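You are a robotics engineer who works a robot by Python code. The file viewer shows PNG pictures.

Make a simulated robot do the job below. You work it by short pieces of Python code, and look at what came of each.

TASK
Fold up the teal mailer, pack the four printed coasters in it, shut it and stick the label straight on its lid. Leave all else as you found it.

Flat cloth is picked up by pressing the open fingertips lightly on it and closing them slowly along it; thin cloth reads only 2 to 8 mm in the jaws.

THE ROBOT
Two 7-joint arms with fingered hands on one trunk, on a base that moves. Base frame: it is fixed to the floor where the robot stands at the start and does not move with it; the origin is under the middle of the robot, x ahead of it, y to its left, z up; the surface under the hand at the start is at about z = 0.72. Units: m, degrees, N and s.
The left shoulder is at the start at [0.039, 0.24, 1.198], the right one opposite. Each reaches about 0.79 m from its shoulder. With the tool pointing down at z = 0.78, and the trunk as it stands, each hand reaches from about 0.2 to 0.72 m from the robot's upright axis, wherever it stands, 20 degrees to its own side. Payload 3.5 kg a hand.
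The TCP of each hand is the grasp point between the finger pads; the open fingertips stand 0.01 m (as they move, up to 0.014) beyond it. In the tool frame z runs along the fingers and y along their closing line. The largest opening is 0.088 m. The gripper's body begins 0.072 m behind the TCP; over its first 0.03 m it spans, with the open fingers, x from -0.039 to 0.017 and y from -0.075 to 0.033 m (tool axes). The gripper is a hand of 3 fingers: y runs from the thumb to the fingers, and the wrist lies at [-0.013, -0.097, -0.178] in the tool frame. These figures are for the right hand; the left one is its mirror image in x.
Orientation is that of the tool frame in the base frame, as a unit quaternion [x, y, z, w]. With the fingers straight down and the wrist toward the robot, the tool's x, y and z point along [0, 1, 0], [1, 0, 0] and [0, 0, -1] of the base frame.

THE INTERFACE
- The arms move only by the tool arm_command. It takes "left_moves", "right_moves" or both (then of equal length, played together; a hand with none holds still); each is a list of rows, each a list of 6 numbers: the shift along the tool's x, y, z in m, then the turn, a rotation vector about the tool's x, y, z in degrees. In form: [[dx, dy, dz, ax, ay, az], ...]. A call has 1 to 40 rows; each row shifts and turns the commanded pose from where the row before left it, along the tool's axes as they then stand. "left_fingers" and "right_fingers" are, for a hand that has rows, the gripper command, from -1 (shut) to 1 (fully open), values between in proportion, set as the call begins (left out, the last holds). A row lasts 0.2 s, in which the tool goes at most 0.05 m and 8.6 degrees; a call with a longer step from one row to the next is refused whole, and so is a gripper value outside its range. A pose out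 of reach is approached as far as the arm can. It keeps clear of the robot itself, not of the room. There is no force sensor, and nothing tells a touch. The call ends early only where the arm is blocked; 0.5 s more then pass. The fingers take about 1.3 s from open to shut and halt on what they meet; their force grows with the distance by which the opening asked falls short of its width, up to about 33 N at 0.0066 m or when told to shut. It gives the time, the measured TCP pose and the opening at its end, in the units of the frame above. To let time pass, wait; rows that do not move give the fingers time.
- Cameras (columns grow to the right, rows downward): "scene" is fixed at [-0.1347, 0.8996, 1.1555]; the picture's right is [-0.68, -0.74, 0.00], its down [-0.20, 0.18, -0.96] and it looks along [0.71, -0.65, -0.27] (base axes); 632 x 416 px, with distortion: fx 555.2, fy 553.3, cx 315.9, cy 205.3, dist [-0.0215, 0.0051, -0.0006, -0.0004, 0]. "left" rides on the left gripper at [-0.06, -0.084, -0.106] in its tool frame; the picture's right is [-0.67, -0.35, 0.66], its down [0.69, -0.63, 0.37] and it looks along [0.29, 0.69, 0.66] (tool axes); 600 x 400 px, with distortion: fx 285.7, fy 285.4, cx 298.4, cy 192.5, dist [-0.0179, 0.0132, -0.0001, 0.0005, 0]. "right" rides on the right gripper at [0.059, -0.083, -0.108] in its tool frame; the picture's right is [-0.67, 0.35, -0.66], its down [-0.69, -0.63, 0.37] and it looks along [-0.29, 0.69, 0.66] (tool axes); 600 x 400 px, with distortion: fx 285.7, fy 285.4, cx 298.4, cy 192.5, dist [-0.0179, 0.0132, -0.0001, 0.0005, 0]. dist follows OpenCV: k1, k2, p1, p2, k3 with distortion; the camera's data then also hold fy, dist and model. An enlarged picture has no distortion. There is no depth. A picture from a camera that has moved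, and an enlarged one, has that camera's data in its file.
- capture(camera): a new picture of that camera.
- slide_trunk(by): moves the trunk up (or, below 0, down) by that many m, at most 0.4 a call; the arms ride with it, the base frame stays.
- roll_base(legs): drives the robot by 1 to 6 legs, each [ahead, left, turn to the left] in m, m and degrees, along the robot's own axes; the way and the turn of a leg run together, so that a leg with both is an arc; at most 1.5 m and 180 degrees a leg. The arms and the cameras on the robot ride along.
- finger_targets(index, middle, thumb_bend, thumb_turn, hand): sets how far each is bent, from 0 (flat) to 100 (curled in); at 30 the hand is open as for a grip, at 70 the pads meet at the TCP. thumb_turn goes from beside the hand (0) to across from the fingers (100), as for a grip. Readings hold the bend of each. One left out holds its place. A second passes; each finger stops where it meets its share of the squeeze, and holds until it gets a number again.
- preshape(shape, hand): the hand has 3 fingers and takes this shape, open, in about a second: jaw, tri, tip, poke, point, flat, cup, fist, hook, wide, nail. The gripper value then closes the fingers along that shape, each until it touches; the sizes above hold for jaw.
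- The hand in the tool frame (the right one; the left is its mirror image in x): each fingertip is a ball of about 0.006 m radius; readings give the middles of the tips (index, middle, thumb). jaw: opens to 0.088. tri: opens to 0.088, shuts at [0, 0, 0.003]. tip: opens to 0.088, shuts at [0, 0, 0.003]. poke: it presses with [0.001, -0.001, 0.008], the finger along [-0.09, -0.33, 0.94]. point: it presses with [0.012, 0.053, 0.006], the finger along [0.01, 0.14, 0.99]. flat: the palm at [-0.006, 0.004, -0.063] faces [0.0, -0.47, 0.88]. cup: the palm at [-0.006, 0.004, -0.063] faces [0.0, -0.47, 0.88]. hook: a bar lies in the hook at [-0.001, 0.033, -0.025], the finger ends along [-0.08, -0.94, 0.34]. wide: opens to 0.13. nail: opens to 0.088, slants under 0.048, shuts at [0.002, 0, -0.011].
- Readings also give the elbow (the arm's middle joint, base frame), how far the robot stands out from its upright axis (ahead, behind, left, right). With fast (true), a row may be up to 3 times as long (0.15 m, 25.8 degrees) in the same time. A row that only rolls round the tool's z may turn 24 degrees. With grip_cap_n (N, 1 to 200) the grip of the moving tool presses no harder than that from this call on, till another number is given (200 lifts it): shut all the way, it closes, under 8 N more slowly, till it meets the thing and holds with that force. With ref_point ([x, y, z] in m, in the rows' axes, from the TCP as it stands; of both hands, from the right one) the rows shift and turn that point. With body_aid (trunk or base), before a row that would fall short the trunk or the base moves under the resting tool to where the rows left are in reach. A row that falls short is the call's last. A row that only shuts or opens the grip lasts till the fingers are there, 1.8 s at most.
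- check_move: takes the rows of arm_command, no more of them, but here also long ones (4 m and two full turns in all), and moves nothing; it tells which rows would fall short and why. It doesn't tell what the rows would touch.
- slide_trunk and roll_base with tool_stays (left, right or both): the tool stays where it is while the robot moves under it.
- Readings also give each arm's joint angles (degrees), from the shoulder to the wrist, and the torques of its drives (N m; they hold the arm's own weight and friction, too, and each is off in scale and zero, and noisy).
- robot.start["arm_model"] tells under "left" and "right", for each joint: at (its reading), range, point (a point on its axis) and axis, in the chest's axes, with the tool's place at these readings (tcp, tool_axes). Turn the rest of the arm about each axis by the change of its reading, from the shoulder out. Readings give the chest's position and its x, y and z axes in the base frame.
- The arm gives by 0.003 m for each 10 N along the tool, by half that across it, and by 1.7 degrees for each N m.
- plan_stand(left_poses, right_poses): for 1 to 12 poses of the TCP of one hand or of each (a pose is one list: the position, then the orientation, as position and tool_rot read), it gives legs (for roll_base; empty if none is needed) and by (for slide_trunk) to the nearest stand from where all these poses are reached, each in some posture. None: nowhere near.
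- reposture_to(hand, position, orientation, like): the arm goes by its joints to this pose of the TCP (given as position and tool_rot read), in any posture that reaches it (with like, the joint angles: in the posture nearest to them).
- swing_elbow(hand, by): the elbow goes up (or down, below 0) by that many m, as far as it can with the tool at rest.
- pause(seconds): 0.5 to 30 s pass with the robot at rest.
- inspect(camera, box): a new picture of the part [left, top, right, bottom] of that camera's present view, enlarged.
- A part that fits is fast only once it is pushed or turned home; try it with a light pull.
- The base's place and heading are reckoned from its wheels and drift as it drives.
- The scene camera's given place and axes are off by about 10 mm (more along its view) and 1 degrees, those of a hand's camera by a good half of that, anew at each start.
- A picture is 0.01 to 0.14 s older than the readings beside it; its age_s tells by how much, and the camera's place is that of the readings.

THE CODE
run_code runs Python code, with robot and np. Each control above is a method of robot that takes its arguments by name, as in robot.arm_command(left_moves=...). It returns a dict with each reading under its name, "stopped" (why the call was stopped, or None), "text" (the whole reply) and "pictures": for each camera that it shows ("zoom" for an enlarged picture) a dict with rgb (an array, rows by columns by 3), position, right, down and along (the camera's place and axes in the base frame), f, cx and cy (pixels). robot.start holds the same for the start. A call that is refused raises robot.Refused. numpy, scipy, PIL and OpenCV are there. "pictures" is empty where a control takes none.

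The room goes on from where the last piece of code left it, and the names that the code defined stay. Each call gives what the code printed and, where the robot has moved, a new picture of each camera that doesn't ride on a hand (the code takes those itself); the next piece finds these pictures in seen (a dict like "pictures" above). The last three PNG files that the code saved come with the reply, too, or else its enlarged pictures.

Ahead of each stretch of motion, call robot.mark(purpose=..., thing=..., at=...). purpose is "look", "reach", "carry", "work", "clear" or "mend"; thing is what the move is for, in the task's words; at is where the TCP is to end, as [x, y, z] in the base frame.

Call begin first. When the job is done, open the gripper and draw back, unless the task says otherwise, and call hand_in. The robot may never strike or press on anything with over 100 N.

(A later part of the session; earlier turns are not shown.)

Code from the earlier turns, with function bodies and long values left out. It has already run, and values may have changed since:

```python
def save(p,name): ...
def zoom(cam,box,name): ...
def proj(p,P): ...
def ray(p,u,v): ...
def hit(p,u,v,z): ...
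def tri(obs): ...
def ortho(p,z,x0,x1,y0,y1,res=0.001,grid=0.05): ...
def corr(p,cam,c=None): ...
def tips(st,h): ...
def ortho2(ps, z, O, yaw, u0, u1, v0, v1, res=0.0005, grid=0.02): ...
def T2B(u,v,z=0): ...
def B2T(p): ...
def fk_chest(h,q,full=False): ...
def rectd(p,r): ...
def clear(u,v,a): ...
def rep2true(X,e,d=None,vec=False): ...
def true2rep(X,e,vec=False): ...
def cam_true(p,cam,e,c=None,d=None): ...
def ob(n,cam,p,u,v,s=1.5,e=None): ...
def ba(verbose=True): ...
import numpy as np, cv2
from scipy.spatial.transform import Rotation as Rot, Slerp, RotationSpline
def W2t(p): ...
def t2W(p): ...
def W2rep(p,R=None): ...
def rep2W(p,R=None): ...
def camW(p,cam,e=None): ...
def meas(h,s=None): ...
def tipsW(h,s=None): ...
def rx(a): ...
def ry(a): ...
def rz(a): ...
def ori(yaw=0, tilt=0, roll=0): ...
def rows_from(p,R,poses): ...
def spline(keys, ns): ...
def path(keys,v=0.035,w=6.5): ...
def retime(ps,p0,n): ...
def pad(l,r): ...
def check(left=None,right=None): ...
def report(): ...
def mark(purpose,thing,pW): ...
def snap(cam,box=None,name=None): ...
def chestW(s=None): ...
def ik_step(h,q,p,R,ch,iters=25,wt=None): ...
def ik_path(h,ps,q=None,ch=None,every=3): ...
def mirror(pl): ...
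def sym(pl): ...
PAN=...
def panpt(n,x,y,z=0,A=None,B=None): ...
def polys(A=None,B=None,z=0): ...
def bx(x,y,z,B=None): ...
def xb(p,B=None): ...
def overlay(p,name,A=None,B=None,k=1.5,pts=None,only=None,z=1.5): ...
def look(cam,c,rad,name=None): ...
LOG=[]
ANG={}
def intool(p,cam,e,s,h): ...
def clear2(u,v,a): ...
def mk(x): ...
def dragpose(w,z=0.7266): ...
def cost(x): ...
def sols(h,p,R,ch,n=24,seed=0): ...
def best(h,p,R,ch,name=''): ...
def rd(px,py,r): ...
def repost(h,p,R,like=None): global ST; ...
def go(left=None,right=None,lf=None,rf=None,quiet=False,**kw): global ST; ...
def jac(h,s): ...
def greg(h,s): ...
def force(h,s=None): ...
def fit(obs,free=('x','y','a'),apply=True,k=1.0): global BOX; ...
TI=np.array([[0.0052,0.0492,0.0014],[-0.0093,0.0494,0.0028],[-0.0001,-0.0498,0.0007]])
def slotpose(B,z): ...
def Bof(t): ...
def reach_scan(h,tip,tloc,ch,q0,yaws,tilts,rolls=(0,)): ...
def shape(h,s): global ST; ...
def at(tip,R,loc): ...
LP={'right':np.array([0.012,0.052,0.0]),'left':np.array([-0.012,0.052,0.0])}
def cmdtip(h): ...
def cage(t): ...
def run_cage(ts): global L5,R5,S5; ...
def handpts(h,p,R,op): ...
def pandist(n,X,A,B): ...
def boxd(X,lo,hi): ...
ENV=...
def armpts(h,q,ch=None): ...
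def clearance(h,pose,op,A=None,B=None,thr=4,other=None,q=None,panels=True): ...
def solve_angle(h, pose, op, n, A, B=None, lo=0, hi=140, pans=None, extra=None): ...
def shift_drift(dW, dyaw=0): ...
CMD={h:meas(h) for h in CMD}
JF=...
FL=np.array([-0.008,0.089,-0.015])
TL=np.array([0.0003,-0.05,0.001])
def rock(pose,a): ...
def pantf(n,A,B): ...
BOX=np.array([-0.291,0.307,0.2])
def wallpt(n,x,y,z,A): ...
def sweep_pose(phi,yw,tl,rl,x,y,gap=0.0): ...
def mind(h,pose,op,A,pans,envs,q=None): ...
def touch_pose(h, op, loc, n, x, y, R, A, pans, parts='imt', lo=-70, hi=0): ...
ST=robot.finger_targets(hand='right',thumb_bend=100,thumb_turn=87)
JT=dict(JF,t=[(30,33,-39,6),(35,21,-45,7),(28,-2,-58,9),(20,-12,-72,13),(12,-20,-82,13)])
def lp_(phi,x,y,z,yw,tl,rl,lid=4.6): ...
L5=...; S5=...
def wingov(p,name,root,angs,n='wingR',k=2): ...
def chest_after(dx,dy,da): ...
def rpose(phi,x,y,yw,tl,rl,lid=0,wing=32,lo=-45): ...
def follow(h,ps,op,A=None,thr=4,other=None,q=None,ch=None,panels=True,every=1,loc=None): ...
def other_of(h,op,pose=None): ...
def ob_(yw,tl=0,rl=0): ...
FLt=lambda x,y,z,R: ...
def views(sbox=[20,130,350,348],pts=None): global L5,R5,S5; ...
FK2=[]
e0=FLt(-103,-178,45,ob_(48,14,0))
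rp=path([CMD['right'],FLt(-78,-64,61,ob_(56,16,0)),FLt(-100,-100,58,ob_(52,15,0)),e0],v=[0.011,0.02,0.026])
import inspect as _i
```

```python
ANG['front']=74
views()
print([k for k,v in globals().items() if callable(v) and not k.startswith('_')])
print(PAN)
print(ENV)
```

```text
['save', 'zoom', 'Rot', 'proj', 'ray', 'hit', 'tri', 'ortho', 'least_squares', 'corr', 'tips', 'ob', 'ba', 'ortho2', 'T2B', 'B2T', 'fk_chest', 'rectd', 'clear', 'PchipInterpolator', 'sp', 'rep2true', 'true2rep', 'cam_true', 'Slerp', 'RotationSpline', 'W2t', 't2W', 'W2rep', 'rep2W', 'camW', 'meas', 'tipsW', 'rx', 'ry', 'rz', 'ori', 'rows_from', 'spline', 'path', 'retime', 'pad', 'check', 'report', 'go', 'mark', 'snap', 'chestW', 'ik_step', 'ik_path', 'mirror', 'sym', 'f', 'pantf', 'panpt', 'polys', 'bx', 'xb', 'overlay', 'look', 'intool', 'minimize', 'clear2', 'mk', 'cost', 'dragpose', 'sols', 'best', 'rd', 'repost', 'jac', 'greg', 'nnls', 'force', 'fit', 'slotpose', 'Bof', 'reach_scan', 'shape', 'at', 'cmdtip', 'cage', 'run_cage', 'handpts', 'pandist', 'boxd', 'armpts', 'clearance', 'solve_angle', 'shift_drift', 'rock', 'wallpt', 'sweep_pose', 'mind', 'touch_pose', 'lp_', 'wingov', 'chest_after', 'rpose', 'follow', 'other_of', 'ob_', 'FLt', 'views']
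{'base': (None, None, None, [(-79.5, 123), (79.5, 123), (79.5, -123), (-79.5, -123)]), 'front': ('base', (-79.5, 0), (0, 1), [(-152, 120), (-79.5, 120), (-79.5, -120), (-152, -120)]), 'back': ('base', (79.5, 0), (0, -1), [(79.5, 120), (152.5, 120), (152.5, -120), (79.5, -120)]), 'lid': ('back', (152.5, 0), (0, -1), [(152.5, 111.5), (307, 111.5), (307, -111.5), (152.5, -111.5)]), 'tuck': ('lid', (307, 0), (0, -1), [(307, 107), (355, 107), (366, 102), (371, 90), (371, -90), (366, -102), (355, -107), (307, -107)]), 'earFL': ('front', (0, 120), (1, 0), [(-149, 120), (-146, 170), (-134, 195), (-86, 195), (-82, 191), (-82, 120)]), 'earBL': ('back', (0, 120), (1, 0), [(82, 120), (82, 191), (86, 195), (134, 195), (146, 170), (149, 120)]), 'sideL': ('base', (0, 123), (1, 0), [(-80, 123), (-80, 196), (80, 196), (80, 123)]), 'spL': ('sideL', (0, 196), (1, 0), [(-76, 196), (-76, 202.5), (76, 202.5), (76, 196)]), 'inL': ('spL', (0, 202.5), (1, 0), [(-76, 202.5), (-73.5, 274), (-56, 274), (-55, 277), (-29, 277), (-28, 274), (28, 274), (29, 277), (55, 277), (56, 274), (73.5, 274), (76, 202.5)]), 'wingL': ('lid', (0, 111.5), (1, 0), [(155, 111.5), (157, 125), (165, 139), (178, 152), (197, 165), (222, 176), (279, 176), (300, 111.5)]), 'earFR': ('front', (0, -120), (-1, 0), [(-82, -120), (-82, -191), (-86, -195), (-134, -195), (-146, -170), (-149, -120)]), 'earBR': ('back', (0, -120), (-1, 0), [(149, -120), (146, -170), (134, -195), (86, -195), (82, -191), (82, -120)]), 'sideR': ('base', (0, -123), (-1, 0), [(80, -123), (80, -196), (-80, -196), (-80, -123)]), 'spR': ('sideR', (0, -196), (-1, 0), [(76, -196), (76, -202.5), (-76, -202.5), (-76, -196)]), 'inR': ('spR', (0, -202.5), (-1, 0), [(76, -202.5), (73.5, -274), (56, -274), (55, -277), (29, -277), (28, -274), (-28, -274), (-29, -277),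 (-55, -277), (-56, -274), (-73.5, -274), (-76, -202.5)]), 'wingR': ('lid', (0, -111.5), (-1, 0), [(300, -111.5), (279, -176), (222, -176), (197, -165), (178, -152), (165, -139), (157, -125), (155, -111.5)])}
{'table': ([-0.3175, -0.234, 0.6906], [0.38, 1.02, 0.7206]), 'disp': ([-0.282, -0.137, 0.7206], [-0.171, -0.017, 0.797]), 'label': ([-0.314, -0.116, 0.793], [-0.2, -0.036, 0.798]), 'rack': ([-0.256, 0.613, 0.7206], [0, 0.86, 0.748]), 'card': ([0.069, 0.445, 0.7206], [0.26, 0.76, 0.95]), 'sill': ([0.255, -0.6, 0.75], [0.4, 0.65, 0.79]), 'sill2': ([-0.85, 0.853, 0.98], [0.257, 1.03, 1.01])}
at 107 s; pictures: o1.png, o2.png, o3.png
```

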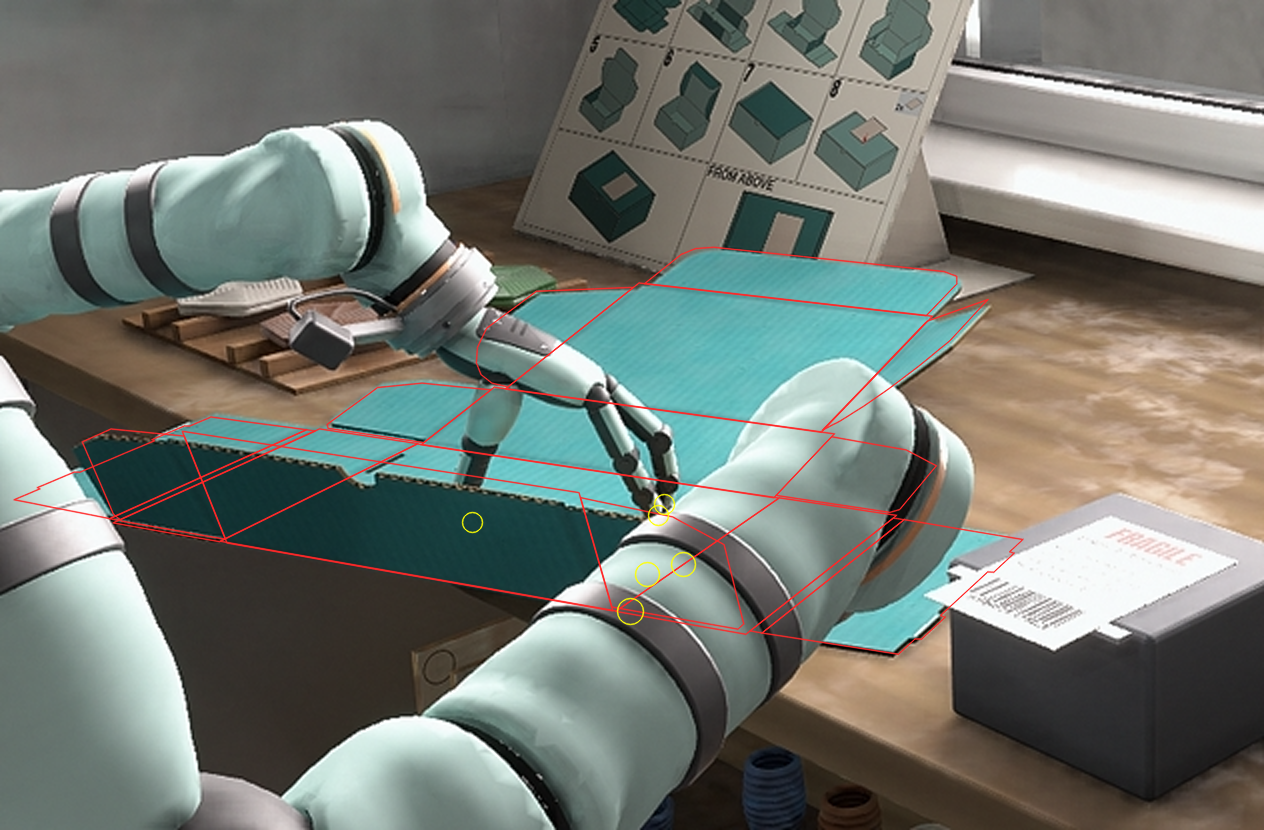

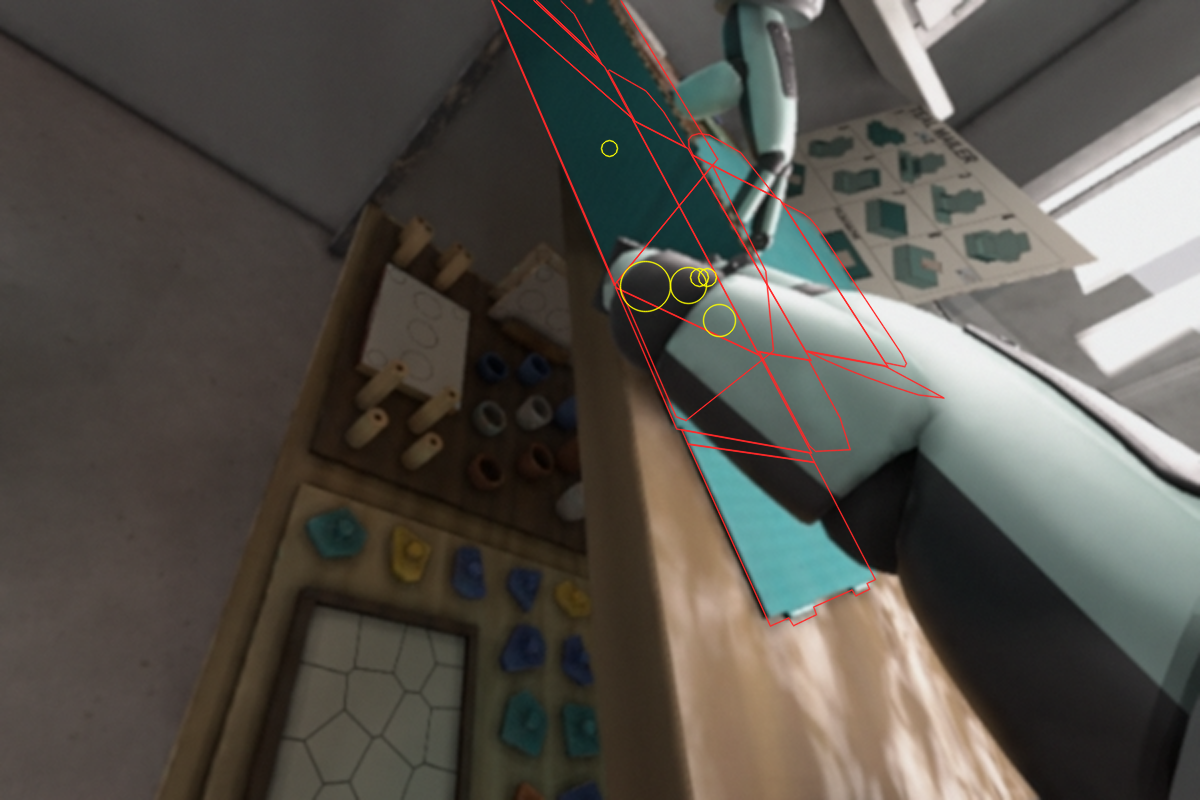

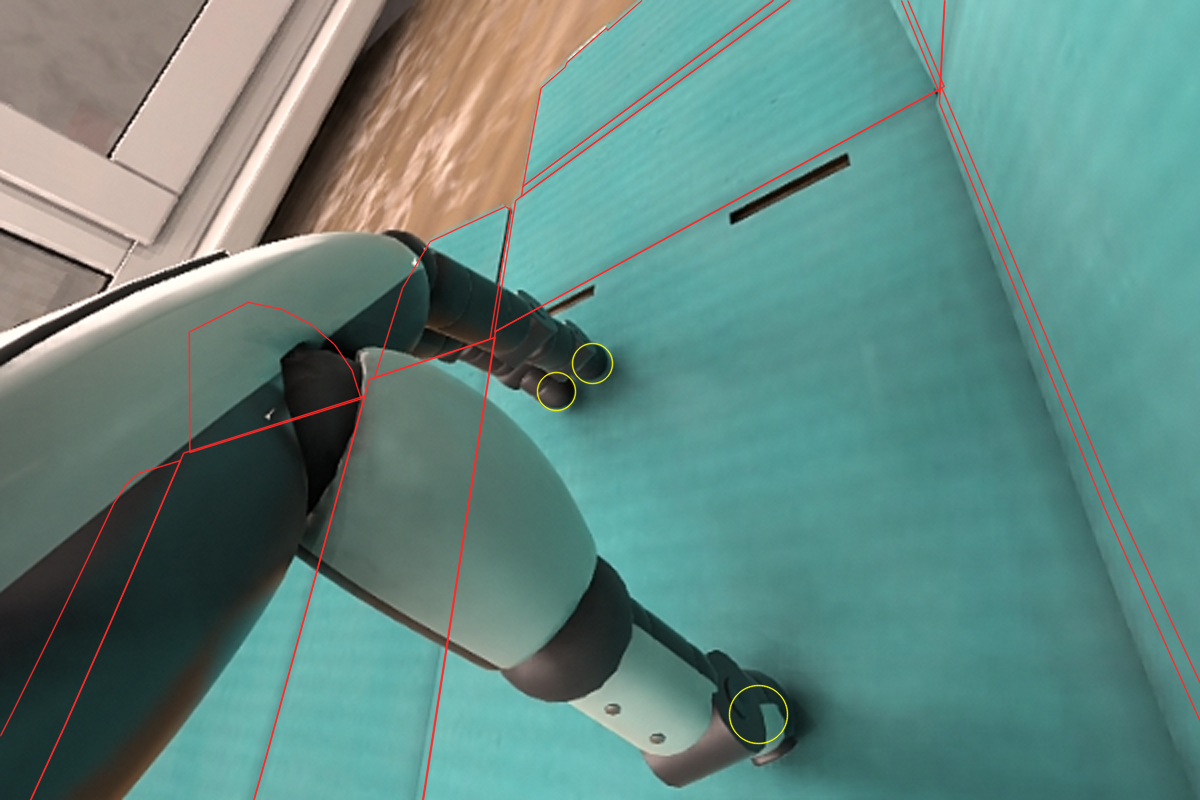

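```python
print(fit([(S5,'front',(-152,120,0),(183,441)),(S5,'earFL',(-134,195,0),(76,445)),(S5,'earFL',(-146,170,0),(106,435))],free=('front',),k=2))
print(ANG, force('right'), force('left'))
print(len(LOG), type(LOG[-1]))
for h in ['left','right']:
    print(h,[np.round(xb(t)) for t in tipsW(h)])
print(JF,JT,FL,LP,TL,TI)
print({k:type(v) for k,v in ST.items()} if isinstance(ST,dict) else ST)
H=handpts('right',np.zeros(3),Rot.identity(),JT)
for k,v in H.items(): print(k,np.round(v[0]*1,3).tolist()[:12],np.round(v[1],3).tolist()[:12],len(v[0]))
for a in [(0,0,0),(0,30,0),(0,0,30),(40,0,0)]:
    print(a,np.round(ori(*a).as_matrix().T,2).tolist())
print(ST.get('text','')[:2500] if isinstance(ST,dict) else '')
```

```text
{'front': 72.0} res mm [[-3.8, -3.2], [0.6, 0.1], [-0.5, -1.3]]
({'pitch': 0, 'back': np.float64(10.64929414087915), 'lid': 0, 'front': np.float64(71.96747748582489), 'wingR': 30}, array([-0.28724751,  0.32406858, 20.82506557]))
{'pitch': 0, 'back': np.float64(10.64929414087915), 'lid': 0, 'front': np.float64(71.96747748582489), 'wingR': 30} (array([-0.6, -1.3,  2. ]), array([-1.3 ,  1.74, -0.21, -0.46,  0.2 ,  0.41,  0.11])) (array([-2.2,  3.5, 23.1]), array([ 2.05,  0.26, -1.44,  0.14, -0.15, -0.17, -0.05]))
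31 <class 'dict'>
left [array([ 20., -83.,   9.]), array([ 34., -78.,  10.]), array([-23.,   5.,   9.])]
right [array([-124., -173.,   48.]), array([-103., -179.,   46.]), array([-172., -196.,   55.])]
{'t': [(34, 48, -40, 6), (33, 33, -50, 7), (25, 8, -62, 9), (18, -8, -73, 13), (12, -20, -82, 13)], 'i': [(9.7, 80.3, -20.4, 6), (10, 70, -29, 6.5), (10, 53, -43, 7), (10, 25, -67, 8)], 'm': [(-8, 89, -15, 6), (-8, 76, -25, 6.5), (-9, 57, -41, 7), (-9, 25, -67, 8)]} {'t': [(30, 33, -39, 6), (35, 21, -45, 7), (28, -2, -58, 9), (20, -12, -72, 13), (12, -20, -82, 13)], 'i': [(9.7, 80.3, -20.4, 6), (10, 70, -29, 6.5), (10, 53, -43, 7), (10, 25, -67, 8)], 'm': [(-8, 89, -15, 6), (-8, 76, -25, 6.5), (-9, 57, -41, 7), (-9, 25, -67, 8)]} [-0.008  0.089 -0.015] {'right': array([0.0108, 0.052 , 0.    ]), 'left': array([-0.011 ,  0.0525,  0.    ])} [ 0.0003 -0.05    0.001 ] [[ 0.0052  0.0492  0.0014]
 [-0.0093  0.0494  0.0028]
 [-0.0001 -0.0498  0.0007]]
<lambda> (x, y, z, R)
{'stopped': <class 'NoneType'>, 'text': <class 'str'>, 'time': <class 'float'>, 'left_position': <class 'list'>, 'left_tool_rot': <class 'list'>, 'left_finger_gap': <class 'float'>, 'left_shape': <class 'str'>, 'left_bend': <class 'list'>, 'left_fingertips': <class 'list'>, 'left_joint angles': <class 'list'>, 'left_joint torques': <class 'list'>, 'left_elbow': <class 'list'>, 'right_position': <class 'list'>, 'right_tool_rot': <class 'list'>, 'right_finger_gap': <class 'float'>, 'right_shape': <class 'str'>, 'right_bend': <class 'list'>, 'right_fingertips': <class 'list'>, 'right_joint angles': <class 'list'>, 'right_joint torques': <class 'list'>, 'right_elbow': <class 'list'>, "right joints allow a turn about the tool's z of": <class 'list'>, 'trunk travel left (down, up)': <class 'list'>, 'robot x, y, heading':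 <class 'list'>, 'stands out': <class 'list'>, 'chest position': <class 'list'>, 'chest axes': <class 'list'>, 'pictures': <class 'dict'>}
t [[0.03, 0.033, -0.039], [0.031, 0.031, -0.04], [0.032, 0.028, -0.041], [0.033, 0.026, -0.043], [0.034, 0.023, -0.044], [0.035, 0.021, -0.045], [0.035, 0.021, -0.045], [0.034, 0.016, -0.048], [0.032, 0.012, -0.05], [0.031, 0.007, -0.053], [0.029, 0.003, -0.055], [0.028, -0.002, -0.058]] [0.006, 0.006, 0.006, 0.007, 0.007, 0.007, 0.007, 0.007, 0.008, 0.008, 0.009, 0.009] 24
i [[0.01, 0.08, -0.02], [0.01, 0.078, -0.022], [0.01, 0.076, -0.024], [0.01, 0.074, -0.026], [0.01, 0.072, -0.027], [0.01, 0.07, -0.029], [0.01, 0.07, -0.029], [0.01, 0.067, -0.032], [0.01, 0.063, -0.035], [0.01, 0.06, -0.037], [0.01, 0.056, -0.04], [0.01, 0.053, -0.043]] [0.006, 0.006, 0.006, 0.006, 0.006, 0.006, 0.006, 0.007, 0.007, 0.007, 0.007, 0.007] 18
m [[-0.008, 0.089, -0.015], [-0.008, 0.086, -0.017], [-0.008, 0.084, -0.019], [-0.008, 0.081, -0.021], [-0.008, 0.079, -0.023], [-0.008, 0.076, -0.025], [-0.008, 0.076, -0.025], [-0.008, 0.072, -0.028], [-0.008, 0.068, -0.031], [-0.009, 0.065, -0.035], [-0.009, 0.061, -0.038], [-0.009, 0.057, -0.041]] [0.006, 0.006, 0.006, 0.006, 0.006, 0.006, 0.006, 0.007, 0.007, 0.007, 0.007, 0.007] 18
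palm [[0.0, 0.02, -0.074], [-0.001, 0.014, -0.079], [-0.002, 0.007, -0.084], [-0.004, 0.001, -0.088], [-0.005, -0.006, -0.093], [-0.006, -0.012, -0.098], [-0.006, -0.012, -0.098], [-0.007, -0.016, -0.1], [-0.009, -0.019, -0.102], [-0.01, -0.023, -0.104], [-0.012, -0.026, -0.106], [-0.013, -0.03, -0.108]] [0.014, 0.016, 0.017, 0.019, 0.02, 0.022, 0.022, 0.022, 0.023, 0.023, 0.024, 0.024] 12
wrist [[-0.013, -0.062, -0.14], [-0.013, -0.069, -0.148], [-0.013, -0.076, -0.155], [-0.013, -0.083, -0.163], [-0.013, -0.09, -0.17], [-0.013, -0.097, -0.178], [0.021, -0.049, -0.125], [0.018, -0.039, -0.134], [0.011, -0.031, -0.141], [0.0, -0.026, -0.146], [-0.013, -0.024, -0.148], [-0.026, -0.026, -0.146]] [0.042, 0.043, 0.043, 0.044, 0.044, 0.045, 0.008, 0.008, 0.008, 0.008, 0.008, 0.008] 22
cam [[0.059, -0.083, -0.108], [0.053, -0.082, -0.112], [0.047, -0.082, -0.117], [0.042, -0.081, -0.121], [0.036, -0.081, -0.126], [0.03, -0.08, -0.13]] [0.016, 0.015, 0.014, 0.012, 0.011, 0.01] 6
(0, 0, 0) [[0.0, 1.0, 0.0], [1.0, 0.0, 0.0], [0.0, 0.0, -1.0]]
(0, 30, 0) [[0.0, 1.0, 0.0], [0.87, 0.0, 0.5], [0.5, 0.0, -0.87]]
(0, 0, 30) [[0.0, 0.87, 0.5], [1.0, 0.0, 0.0], [0.0, 0.5, -0.87]]
(40, 0, 0) [[-0.64, 0.77, 0.0], [0.77, 0.64, 0.0], [0.0, 0.0, -1.0]]
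time: 102.1
left_position: [0.85, 0.4273, 0.7316]
left_tool_rot: [0.959, -0.283, -0.003, 0.017]
left_finger_gap: 0.0768
left_shape: jaw
left_bend: [31.0, 30.0, 38.0, 97.0]
left_fingertips: [[-0.0049, 0.0482, 0.0036], [0.0094, 0.0505, 0.0032], [-0.0005, -0.0494, 0.0]]
left_joint angles: [43.0, 24.4, -41.3, 95.4, 50.6, -74.4, 35.6]
left_joint torques: [3.09, 1.17, -2.85, -1.45, 0.4, -1.35, -0.15]
left_elbow: [1.1089, 0.7145, 0.8724]
right_position: [0.5991, 0.4824, 0.7298]
right_tool_rot: [0.781, 0.612, 0.076, 0.094]
right_finger_gap: 0.0398
right_shape: fingers
right_bend: [0.0, 0.0, 98.0, 8.0]
right_fingertips: [[0.01, 0.0805, -0.0202], [-0.0093, 0.0888, -0.0158], [0.0304, 0.0339, -0.0385]]
right_joint angles: [12.7, 35.1, -3.6, 103.9, 101.9, -84.2, -33.5]
right_joint torques: [5.37, 5.97, 3.19, 4.3, 0.4, 0.45, 0.1]
right_elbow: [0.3704, 0.7733, 0.8527]
right joints allow a turn about the tool's z of: [100.0, -210.0]
trunk travel left (down, up): [-0.186, 0.269]
robot x, y, heading: [0.7629, 0.9401, -83.2]
stands out: [0.577, 0.236, 0.39, 0.48]
chest position: [0.7658, 0.9101, 1.1063]
chest axes: [[0.119, -0.9746, -0.1897], [0.9926, 0.1211, 0.0005], [0.0225, -0.1884, 0.9818]]
at 107 s; pictures: none, as the robot has not moved
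```

```python
import dis
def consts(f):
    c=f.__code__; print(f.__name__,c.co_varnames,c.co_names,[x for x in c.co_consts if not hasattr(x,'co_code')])
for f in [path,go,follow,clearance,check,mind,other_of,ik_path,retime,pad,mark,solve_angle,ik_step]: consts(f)
pL,RL=CMD['left']; print(pL,meas('left')[0])
k=[(pL,RL),(pL+[0,0,.025],RL),(pL+[0.03,0,.025],RL)]
ps=path(k); print(len(ps),[np.round(p[0]-pL,4).tolist() for p in ps])
print(follow('left',ps,1.0))
print(clearance('left',meas('left'),1.0,thr=40))
```

```text
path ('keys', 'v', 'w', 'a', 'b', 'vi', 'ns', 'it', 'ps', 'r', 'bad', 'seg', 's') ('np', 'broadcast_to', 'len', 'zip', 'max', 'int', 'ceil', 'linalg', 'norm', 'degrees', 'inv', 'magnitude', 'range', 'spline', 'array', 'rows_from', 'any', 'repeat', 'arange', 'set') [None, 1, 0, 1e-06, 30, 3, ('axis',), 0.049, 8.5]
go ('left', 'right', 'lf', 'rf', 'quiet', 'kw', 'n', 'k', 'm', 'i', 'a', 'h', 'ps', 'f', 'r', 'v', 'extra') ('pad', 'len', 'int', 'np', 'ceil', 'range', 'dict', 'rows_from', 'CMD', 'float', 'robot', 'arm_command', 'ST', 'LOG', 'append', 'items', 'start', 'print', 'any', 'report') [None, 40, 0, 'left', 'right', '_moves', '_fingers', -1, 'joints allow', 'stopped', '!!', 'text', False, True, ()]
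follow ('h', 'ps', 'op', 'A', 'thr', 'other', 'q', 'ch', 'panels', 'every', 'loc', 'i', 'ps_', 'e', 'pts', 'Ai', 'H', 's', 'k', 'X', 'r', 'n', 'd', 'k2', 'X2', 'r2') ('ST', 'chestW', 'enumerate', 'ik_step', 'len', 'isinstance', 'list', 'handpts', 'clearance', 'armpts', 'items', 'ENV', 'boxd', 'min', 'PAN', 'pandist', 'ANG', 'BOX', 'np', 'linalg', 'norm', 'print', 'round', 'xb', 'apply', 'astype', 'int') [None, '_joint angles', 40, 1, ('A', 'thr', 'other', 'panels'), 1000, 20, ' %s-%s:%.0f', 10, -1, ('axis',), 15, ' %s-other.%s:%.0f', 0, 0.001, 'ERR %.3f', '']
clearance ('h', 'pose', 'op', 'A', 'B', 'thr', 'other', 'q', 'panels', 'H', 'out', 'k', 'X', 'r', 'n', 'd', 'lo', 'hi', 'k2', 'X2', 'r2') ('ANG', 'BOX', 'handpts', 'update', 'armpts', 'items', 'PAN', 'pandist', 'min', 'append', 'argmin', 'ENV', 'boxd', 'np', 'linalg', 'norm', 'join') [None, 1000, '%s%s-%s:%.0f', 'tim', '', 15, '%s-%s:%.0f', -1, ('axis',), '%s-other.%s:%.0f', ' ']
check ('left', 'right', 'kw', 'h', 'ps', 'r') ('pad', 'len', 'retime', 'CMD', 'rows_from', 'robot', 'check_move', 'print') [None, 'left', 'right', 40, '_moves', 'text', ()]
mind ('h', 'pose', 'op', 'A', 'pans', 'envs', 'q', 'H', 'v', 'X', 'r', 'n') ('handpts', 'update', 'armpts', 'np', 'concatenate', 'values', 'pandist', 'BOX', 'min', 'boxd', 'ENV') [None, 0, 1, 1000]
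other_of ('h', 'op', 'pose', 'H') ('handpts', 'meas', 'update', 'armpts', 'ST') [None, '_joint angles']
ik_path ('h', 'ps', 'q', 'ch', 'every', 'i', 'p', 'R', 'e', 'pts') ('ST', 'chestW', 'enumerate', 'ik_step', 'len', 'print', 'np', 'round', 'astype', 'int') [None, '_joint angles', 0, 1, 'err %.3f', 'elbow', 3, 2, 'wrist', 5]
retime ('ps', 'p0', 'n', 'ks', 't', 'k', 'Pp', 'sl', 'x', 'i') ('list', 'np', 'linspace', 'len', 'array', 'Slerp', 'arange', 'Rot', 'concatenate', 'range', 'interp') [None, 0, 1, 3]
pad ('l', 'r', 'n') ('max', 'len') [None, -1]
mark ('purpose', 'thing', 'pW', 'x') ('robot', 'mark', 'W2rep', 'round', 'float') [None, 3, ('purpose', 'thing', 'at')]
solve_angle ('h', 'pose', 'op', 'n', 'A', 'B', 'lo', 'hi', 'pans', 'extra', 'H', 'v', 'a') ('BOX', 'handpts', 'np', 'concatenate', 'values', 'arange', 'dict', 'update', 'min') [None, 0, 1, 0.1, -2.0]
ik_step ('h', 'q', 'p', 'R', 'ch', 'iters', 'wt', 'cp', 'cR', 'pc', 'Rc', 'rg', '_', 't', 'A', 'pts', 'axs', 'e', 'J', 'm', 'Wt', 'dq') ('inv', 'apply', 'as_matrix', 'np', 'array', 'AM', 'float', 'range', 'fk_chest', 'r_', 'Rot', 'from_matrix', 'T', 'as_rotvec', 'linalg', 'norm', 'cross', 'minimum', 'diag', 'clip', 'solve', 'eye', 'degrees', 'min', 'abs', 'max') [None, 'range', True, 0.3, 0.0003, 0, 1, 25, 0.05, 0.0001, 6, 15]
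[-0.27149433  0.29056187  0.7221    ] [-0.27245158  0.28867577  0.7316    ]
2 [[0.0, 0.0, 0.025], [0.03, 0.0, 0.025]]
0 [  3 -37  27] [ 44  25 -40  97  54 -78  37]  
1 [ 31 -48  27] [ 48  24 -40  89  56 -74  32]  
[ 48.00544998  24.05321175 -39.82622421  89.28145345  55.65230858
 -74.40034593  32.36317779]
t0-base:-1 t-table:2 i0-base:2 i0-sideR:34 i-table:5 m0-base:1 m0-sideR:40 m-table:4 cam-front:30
at 107 s; pictures: none, as the robot has not moved
```

```python
def bdir(x,y,z=0): return (bx(x,y,z)-bx(0,0,0))
pm,Rm=meas('left')
for sh in [(24,0),(30,0),(30,10)]:
    ps_=(pm+bdir(*sh),Rm)
    print(sh,[ (a,clearance('left',ps_,1.0,A=dict(ANG,front=a),thr=14).replace('-base','-b')) for a in (100,125,145)][1:])
    print('   ',[round(float(mind('left',ps_,1.0,dict(ANG,front=a),['front','earFL','earFR'],[])[0] if isinstance(mind('left',ps_,1.0,dict(ANG,front=a),['front'],[]),tuple) else mind('left',ps_,1.0,dict(ANG,front=a),['front','earFL','earFR'],[])),1) for a in (72,90,105,120,135,145)])
print(xb(panpt('front',-140,-100,-7.5,dict(ANG,front=140))), xb(panpt('earFR',-125,-178,-7.5,dict(ANG,front=88,earFR=140))), xb(bx(0,0,0)), bx(0,0,0))
```

```text
(24, 0) [(125, 't0-b:-1 t-table:2 i0-b:2 i-table:5 m0-b:1 m-table:4'), (145, 't0-b:-1 t9-front:14 t-table:2 i0-b:2 i-table:5 m0-b:1 m-table:4')]
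Traceback (most recent call last):
  File "code75", line 6, in <module>
    print('   ',[round(float(mind('left',ps_,1.0,dict(ANG,front=a),['front','earFL','earFR'],[])[0] if isinstance(mind('left',ps_,1.0,dict(ANG,front=a),['front'],[]),tuple) else mind('left',ps_,1.0,dict(ANG,front=a),['front','earFL','earFR'],[])),1) for a in (72,90,105,120,135,145)])
                       ~~~~~^^^^^^^^^^^^^^^^^^^^^^^^^^^^^^^^^^^^^^^^^^^^^^^^^^^^^^^^^^^^^^^^^^^^^^^^^^^^^^^^^^^^^^^^^^^^^^^^^^^^^^^^^^^^^^^^^^^^^^^^^^^^^^^^^^^^^^^^^^^^^^^^^^^^^^^^^^^^^^^^^^^^^^^^^^^^^^^^^^^^^^^^^^^^^^^^^^^^^^^^^^^^^^^^^^^^^^^^^^
TypeError: float() argument must be a string or a real number, not 'list'
at 107 s; pictures: none, as the robot has not moved
```

```python
def md(h,pose,op,A,pans,envs=[],q=None): return np.round(mind(h,pose,op,A,pans,envs,q)).astype(int).tolist()
HL=(pm+bdir(27,0),Rm)
print([(a,md('left',HL,1.0,dict(ANG,front=a),['front','earFL','earFR'])) for a in (72,90,105,120,135,145)])
print(xb(panpt('front',-140,-100,-7.5,dict(ANG,front=140))), xb(panpt('earFR',-125,-178,-7.5,dict(ANG,front=88,earFR=140))))
def wallkey(a,yw,tl,rl=0,d=58,y=-100,off=-7.5):
    return at(panpt('front',-79.5-d,y,off,dict(ANG,front=a)),ob_(yw,tl,rl),FL)
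KF=[CMD['right'],at(bx(-112,-135,50),ob_(40,14,0),FL)]+[wallkey(a,yw,tl) for a,yw,tl in [(76,32,13),(95,30,9),(115,30,4),(132,30,-1),(146,30,-5)]]
PF=path(KF,v=0.02)
oth=other_of('left',1.0,HL)
angs=[solve_angle('right',p,JT,'front',ANG,lo=60,hi=155) for p in PF]
print(angs)
AA=[dict(ANG,front=max(72,float(np.ravel(a)[0]) if a is not None else 72)) for a in angs]
qq=follow('right',PF,JT,A=AA,other=oth,loc=FL,thr=6)
```

```text
[(72, [41, 110, 124]), (90, [28, 101, 115]), (105, [28, 95, 99]), (120, [37, 94, 86]), (135, [24, 98, 75]), (145, [17, 103, 69])]
[ -37.97521826 -100.           46.13398371] [-38.08712331 -80.39032937  48.47390379]
[None, None, None, np.float64(66.0), np.float64(70.0), np.float64(76.0), np.float64(94.0), np.float64(116.0), np.float64(132.0), np.float64(146.0)]
0 [-109 -163   46] [ 10  33  -4 109  96 -81 -30]  
1 [-112 -148   48] [  7  31  -5 113  90 -79 -26]  
2 [-112 -135   50] [  6  29  -6 117  85 -78 -21]  
3 [-109 -122   52] [  4  27  -8 120  79 -78 -17]  m0-front:5 m0-earFR:5
4 [-105 -109   53] [  4  24 -10 123  73 -78 -12]  m0-front:1
5 [-101 -100   56] [  4  22 -11 125  67 -79  -7]  m0-front:0
6 [ -82 -100   60] [  9  21 -13 124  65 -86   3]  m0-front:-1
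7 [ -62 -100   57] [ 16  21 -15 121  66 -94  10]  m0-front:1
8 [ -46 -100   50] [  21   21  -17  117   67 -101   16]  m0-front:-0
9 [ -36 -100   40] [  25   21  -19  114   68 -105   20]  m0-front:0
at 107 s; pictures: none, as the robot has not moved
```

```python
pL,RL=CMD['left']
sh=bdir(27,0)
PL1=path([(pL,RL),(pL+[0,0,.016],RL),(pL+sh*0.5+[0,0,.021],RL),(pL+sh+[0,0,.015],RL),(pL+sh,RL)],v=0.02)
KF0=[CMD['right'],at(bx(-113,-145,49),ob_(42,14,0),FL),at(bx(-111,-106,54),ob_(33,13,0),FL)]
PR1=path(KF0,v=0.02)
KF=[KF0[-1]]+[wallkey(a,yw,tl) for a,yw,tl in [(80,32,13),(97,30,10),(115,30,6),(132,30,3),(146,30,0)]]
PF=path(KF,v=0.012)
print(len(PL1),len(PR1),len(PF))
check(right=PR1+PF)
print([ [float(x) for x in j['range']] for j in robot.start['arm_model']['right']['joints']] if 'joints' in robot.start['arm_model']['right'] else robot.start['arm_model']['right'].keys())
```

```text
4 6 9
every row is in reach
right fingertips at the last pose, as now bent (base frame): [[0.78, 0.45, 0.766], [0.776, 0.429, 0.762], [0.751, 0.492, 0.784]]
dict_keys(['at', 'range', 'point', 'axis', 'slides', 'tcp', 'tool_axes'])
at 109 s; pictures: scene
```

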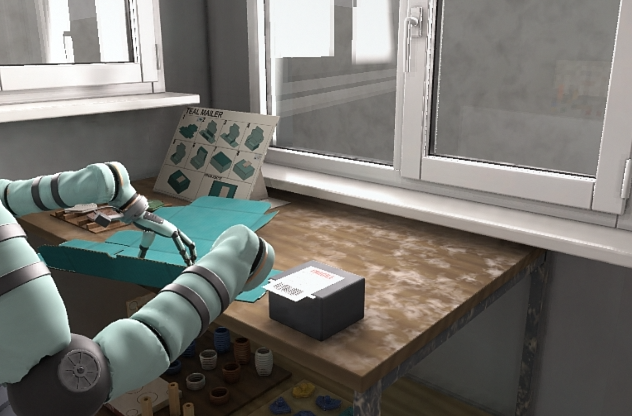

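```python
print(robot.start['arm_model']['right']['range'],robot.start['arm_model']['left']['range'])
mark('reach','teal mailer: hold its base, fingertip to its front wall',PR1[-1][0])
PL1=path([(pL,RL),(pL+[0,0,.016],RL),(pL+sh*0.5+[0,0,.021],RL),(pL+sh+[0,0,.015],RL),(pL+sh+[0,0,.006],RL),(pL+sh,RL)],v=0.012)
PR1=retime(PR1,CMD['right'],len(PL1))
go(left=PL1,right=PR1)
print(force('left'),[np.round(xb(t)) for t in tipsW('left')])
mark('work','teal mailer: fold its front wall',PF[-1][0])
go(right=PF)
print(force('left'),force('right'),[np.round(xb(t)) for t in tipsW('right')])
ANG['front']=140
views()
```

```text
[[-66.0, 170.0], [-23.0, 147.0], [-147.0, 147.0], [2.0, 144.0], [-164.0, 164.0], [-164.0, 164.0], [-172.0, 172.0]] [[-66.0, 170.0], [-23.0, 147.0], [-147.0, 147.0], [2.0, 144.0], [-164.0, 164.0], [-164.0, 164.0], [-172.0, 172.0]]
left W [-0.2449  0.2985  0.7309] err mm [ 1.3 -1.6  8.8] rot [-0.3 -0.6  0.1] gap 0.0811 bend [31.0, 30.0, 34.0, 98.0] q [ 46  25 -40  90  53 -71  31] elbow [-0.51  0.58  0.88]
right W [-0.4099  0.1212  0.7399] err mm [-0.9 -1.8 -0.1] rot [-0.3 -0.3  0.1] gap 0.0399 bend [0.0, 0.0, 98.0, 8.0] q [  2  24 -10 125  70 -79 -10] elbow [-0.74 -0.09  0.82]
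(array([-1.1,  1.4, 20.6]), array([ 0.83,  0.38, -0.78,  0.13, -0.08, -0.03, -0.1 ])) [array([ 50., -83.,   8.]), array([ 64., -78.,   9.]), array([6., 6., 8.])]
left W [-0.2458  0.3008  0.7311] err mm [0.4 0.6 9. ] rot [-0.2 -0.5  0.1] gap 0.0789 bend [31.0, 29.0, 38.0, 97.0] q [ 46  25 -40  90  54 -72  31] elbow [-0.51  0.58  0.88]
right W [-0.3479  0.151   0.7475] err mm [-0.5 -3.   1.7] rot [-0.  -0.5 -0.1] gap 0.0398 bend [0.0, 1.0, 98.0, 9.0] q [ 21  20 -16 115  65 -97  12] elbow [-0.63 -0.06  0.82]
(array([-4.5,  7.3, 23.8]), array([ 1.49,  0.71, -1.21,  0.13, -0.1 , -0.05, -0.02])) (array([-7.3, -5. ,  7.8]), array([-0.4 ,  0.8 , -0.01,  0.02, -0.02,  0.13,  0.23])) [array([-54., -91.,  47.]), array([ -39., -102.,   42.]), array([-104.,  -96.,   65.])]
at 115 s; pictures: scene, o1.png, o2.png, o3.png
```

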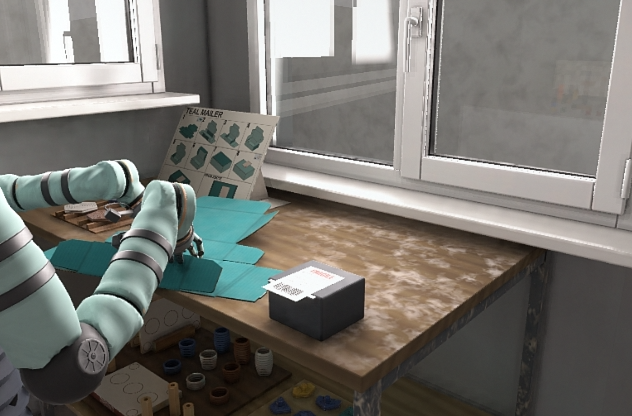

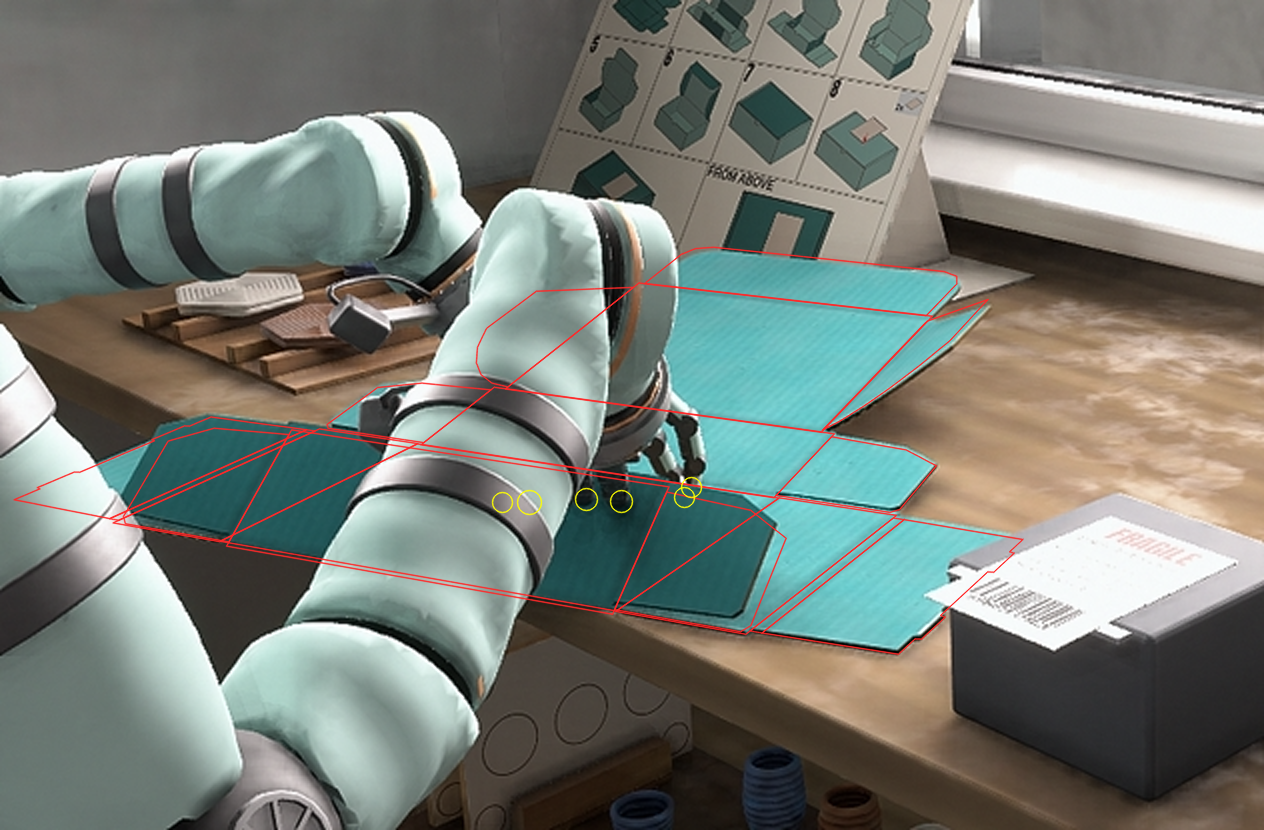

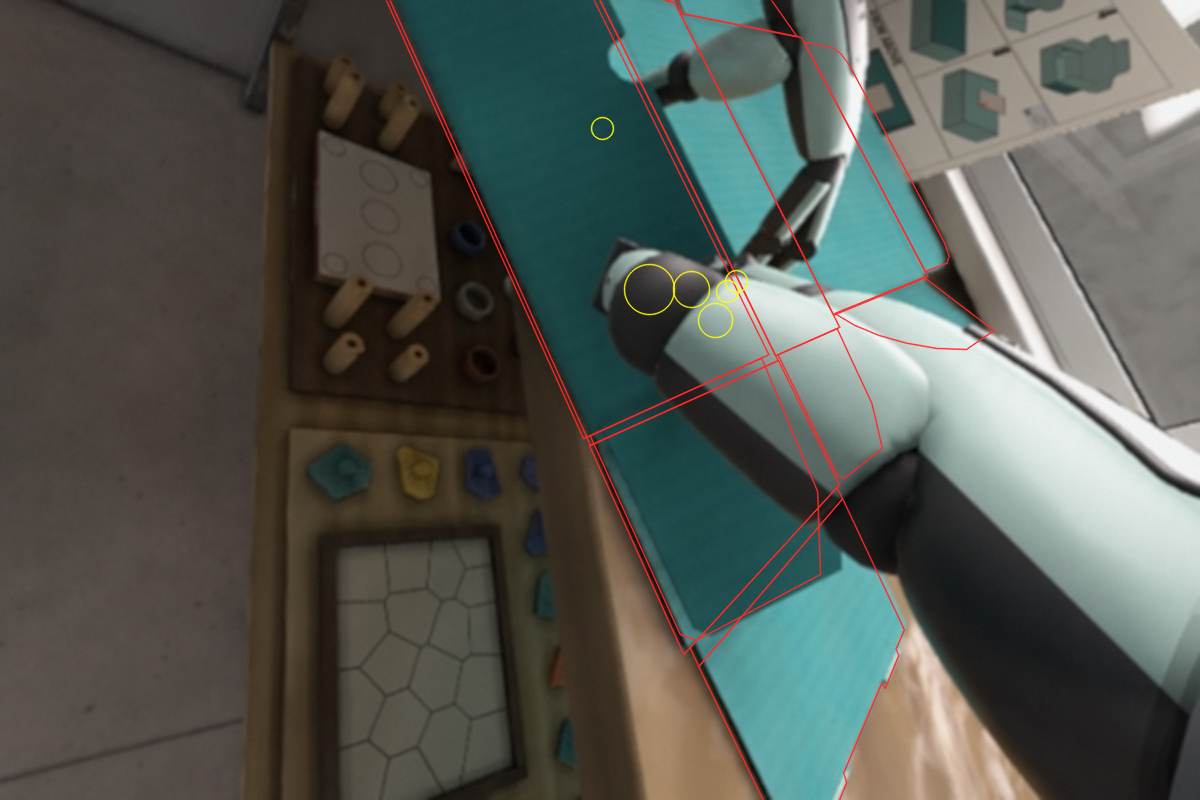

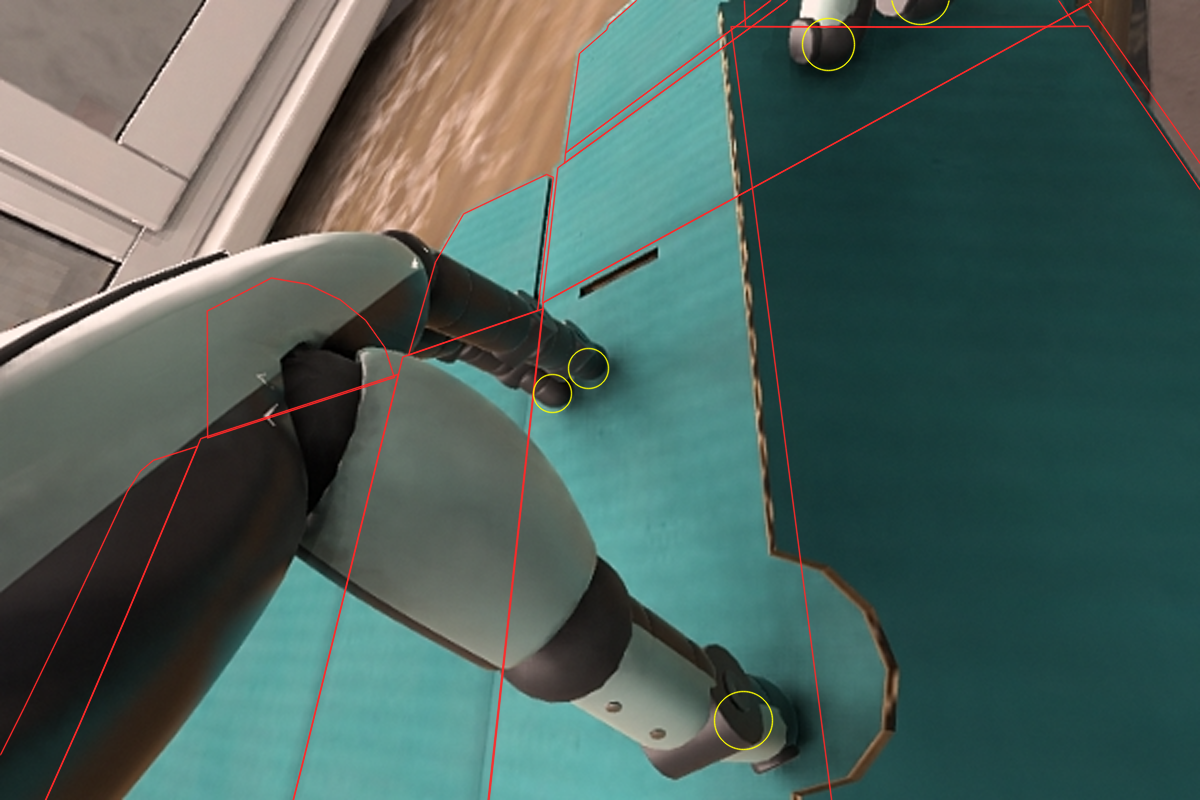

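```python
def earkey(h,op,loc,ear,psi,R,A,r=58,hh=46,parts='imt'):
    A=dict(A); A[ear]=psi
    sx=-1 if ear[3]=='F' else 1; sy=1 if ear[4]=='L' else -1
    return touch_pose(h,op,loc,ear,sx*(79.5+hh),sy*(120+r),R,A,[ear],parts=parts,lo=-60)
A0=dict(ANG,front=88)
oth=other_of('left',1.0)
KE=[];AE=[]
for psi,yw,tl,rl,r,hh in [(0,42,2,0,60,48),(35,44,-4,3,60,47),(70,47,-10,8,60,45),(105,50,-15,14,62,42),(128,52,-18,18,62,41),(146,53,-20,20,62,40)]:
    p,m=earkey('right',JT,FL,'earFR',psi,ob_(yw,tl,rl),A0,r=r,hh=hh); KE.append(p); AE.append(dict(A0,earFR=psi)); print(psi,m)
qq=follow('right',KE,JT,A=AE,other=oth,loc=FL,thr=9)
```

```text
0 -7.0
35 -7.0
70 -7.0
105 -15.0
128 -19.0
146 -21.0
0 [ -88 -180   49] [ 18  34  -6 111  90 -95 -10]  m0-earFR:-1
1 [ -52 -173   49] [  29   35  -12  102   93 -102   -3]  m0-earFR:-0
2 [ -27 -147   48] [  41   33  -20   93   99 -109    4]  i0-earFR:-0 m0-earFR:-0
3 [ -17 -118   46] [  50   30  -26   83  106 -115    8]  i0-earFR:-1 m0-earFR:7
4 [-20 -97  45] [  54   28  -30   78  111 -119   11]  i0-earFR:-1
5 [-29 -80  43] [  55   28  -33   78  114 -121   14]  i0-earFR:-0
at 115 s; pictures: none, as the robot has not moved
```

```python
K=[CMD['right'],wallkey(122,31,3),wallkey(98,33,5,y=-104),at(bx(-100,-130,56),ob_(37,4,0),FL),at(bx(-103,-165,52),ob_(41,2,0),FL),at(bx(-100,-180,49),ob_(42,2,0),FL)]
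P=path(K,v=0.025)
mark('reach','teal mailer: right front ear',P[-1][0])
go(right=P)
ANG['front']=88
views()
```

```text
left W [-0.2443  0.3009  0.7305] err mm [1.9 0.7 8.4] rot [-0.3 -0.6  0.1] gap 0.0788 bend [31.0, 30.0, 38.0, 97.0] q [ 46  25 -40  90  53 -71  31] elbow [-0.51  0.58  0.88]
right W [-0.3644  0.0429  0.753 ] err mm [-0.1 -2.4  1.5] rot [-0.2  0.1 -0.3] gap 0.0399 bend [0.0, 0.0, 99.0, 8.0] q [ 15  36  -5 114  91 -94 -10] elbow [-0.66 -0.14  0.86]
at 119 s; pictures: scene, o1.png, o2.png, o3.png
```

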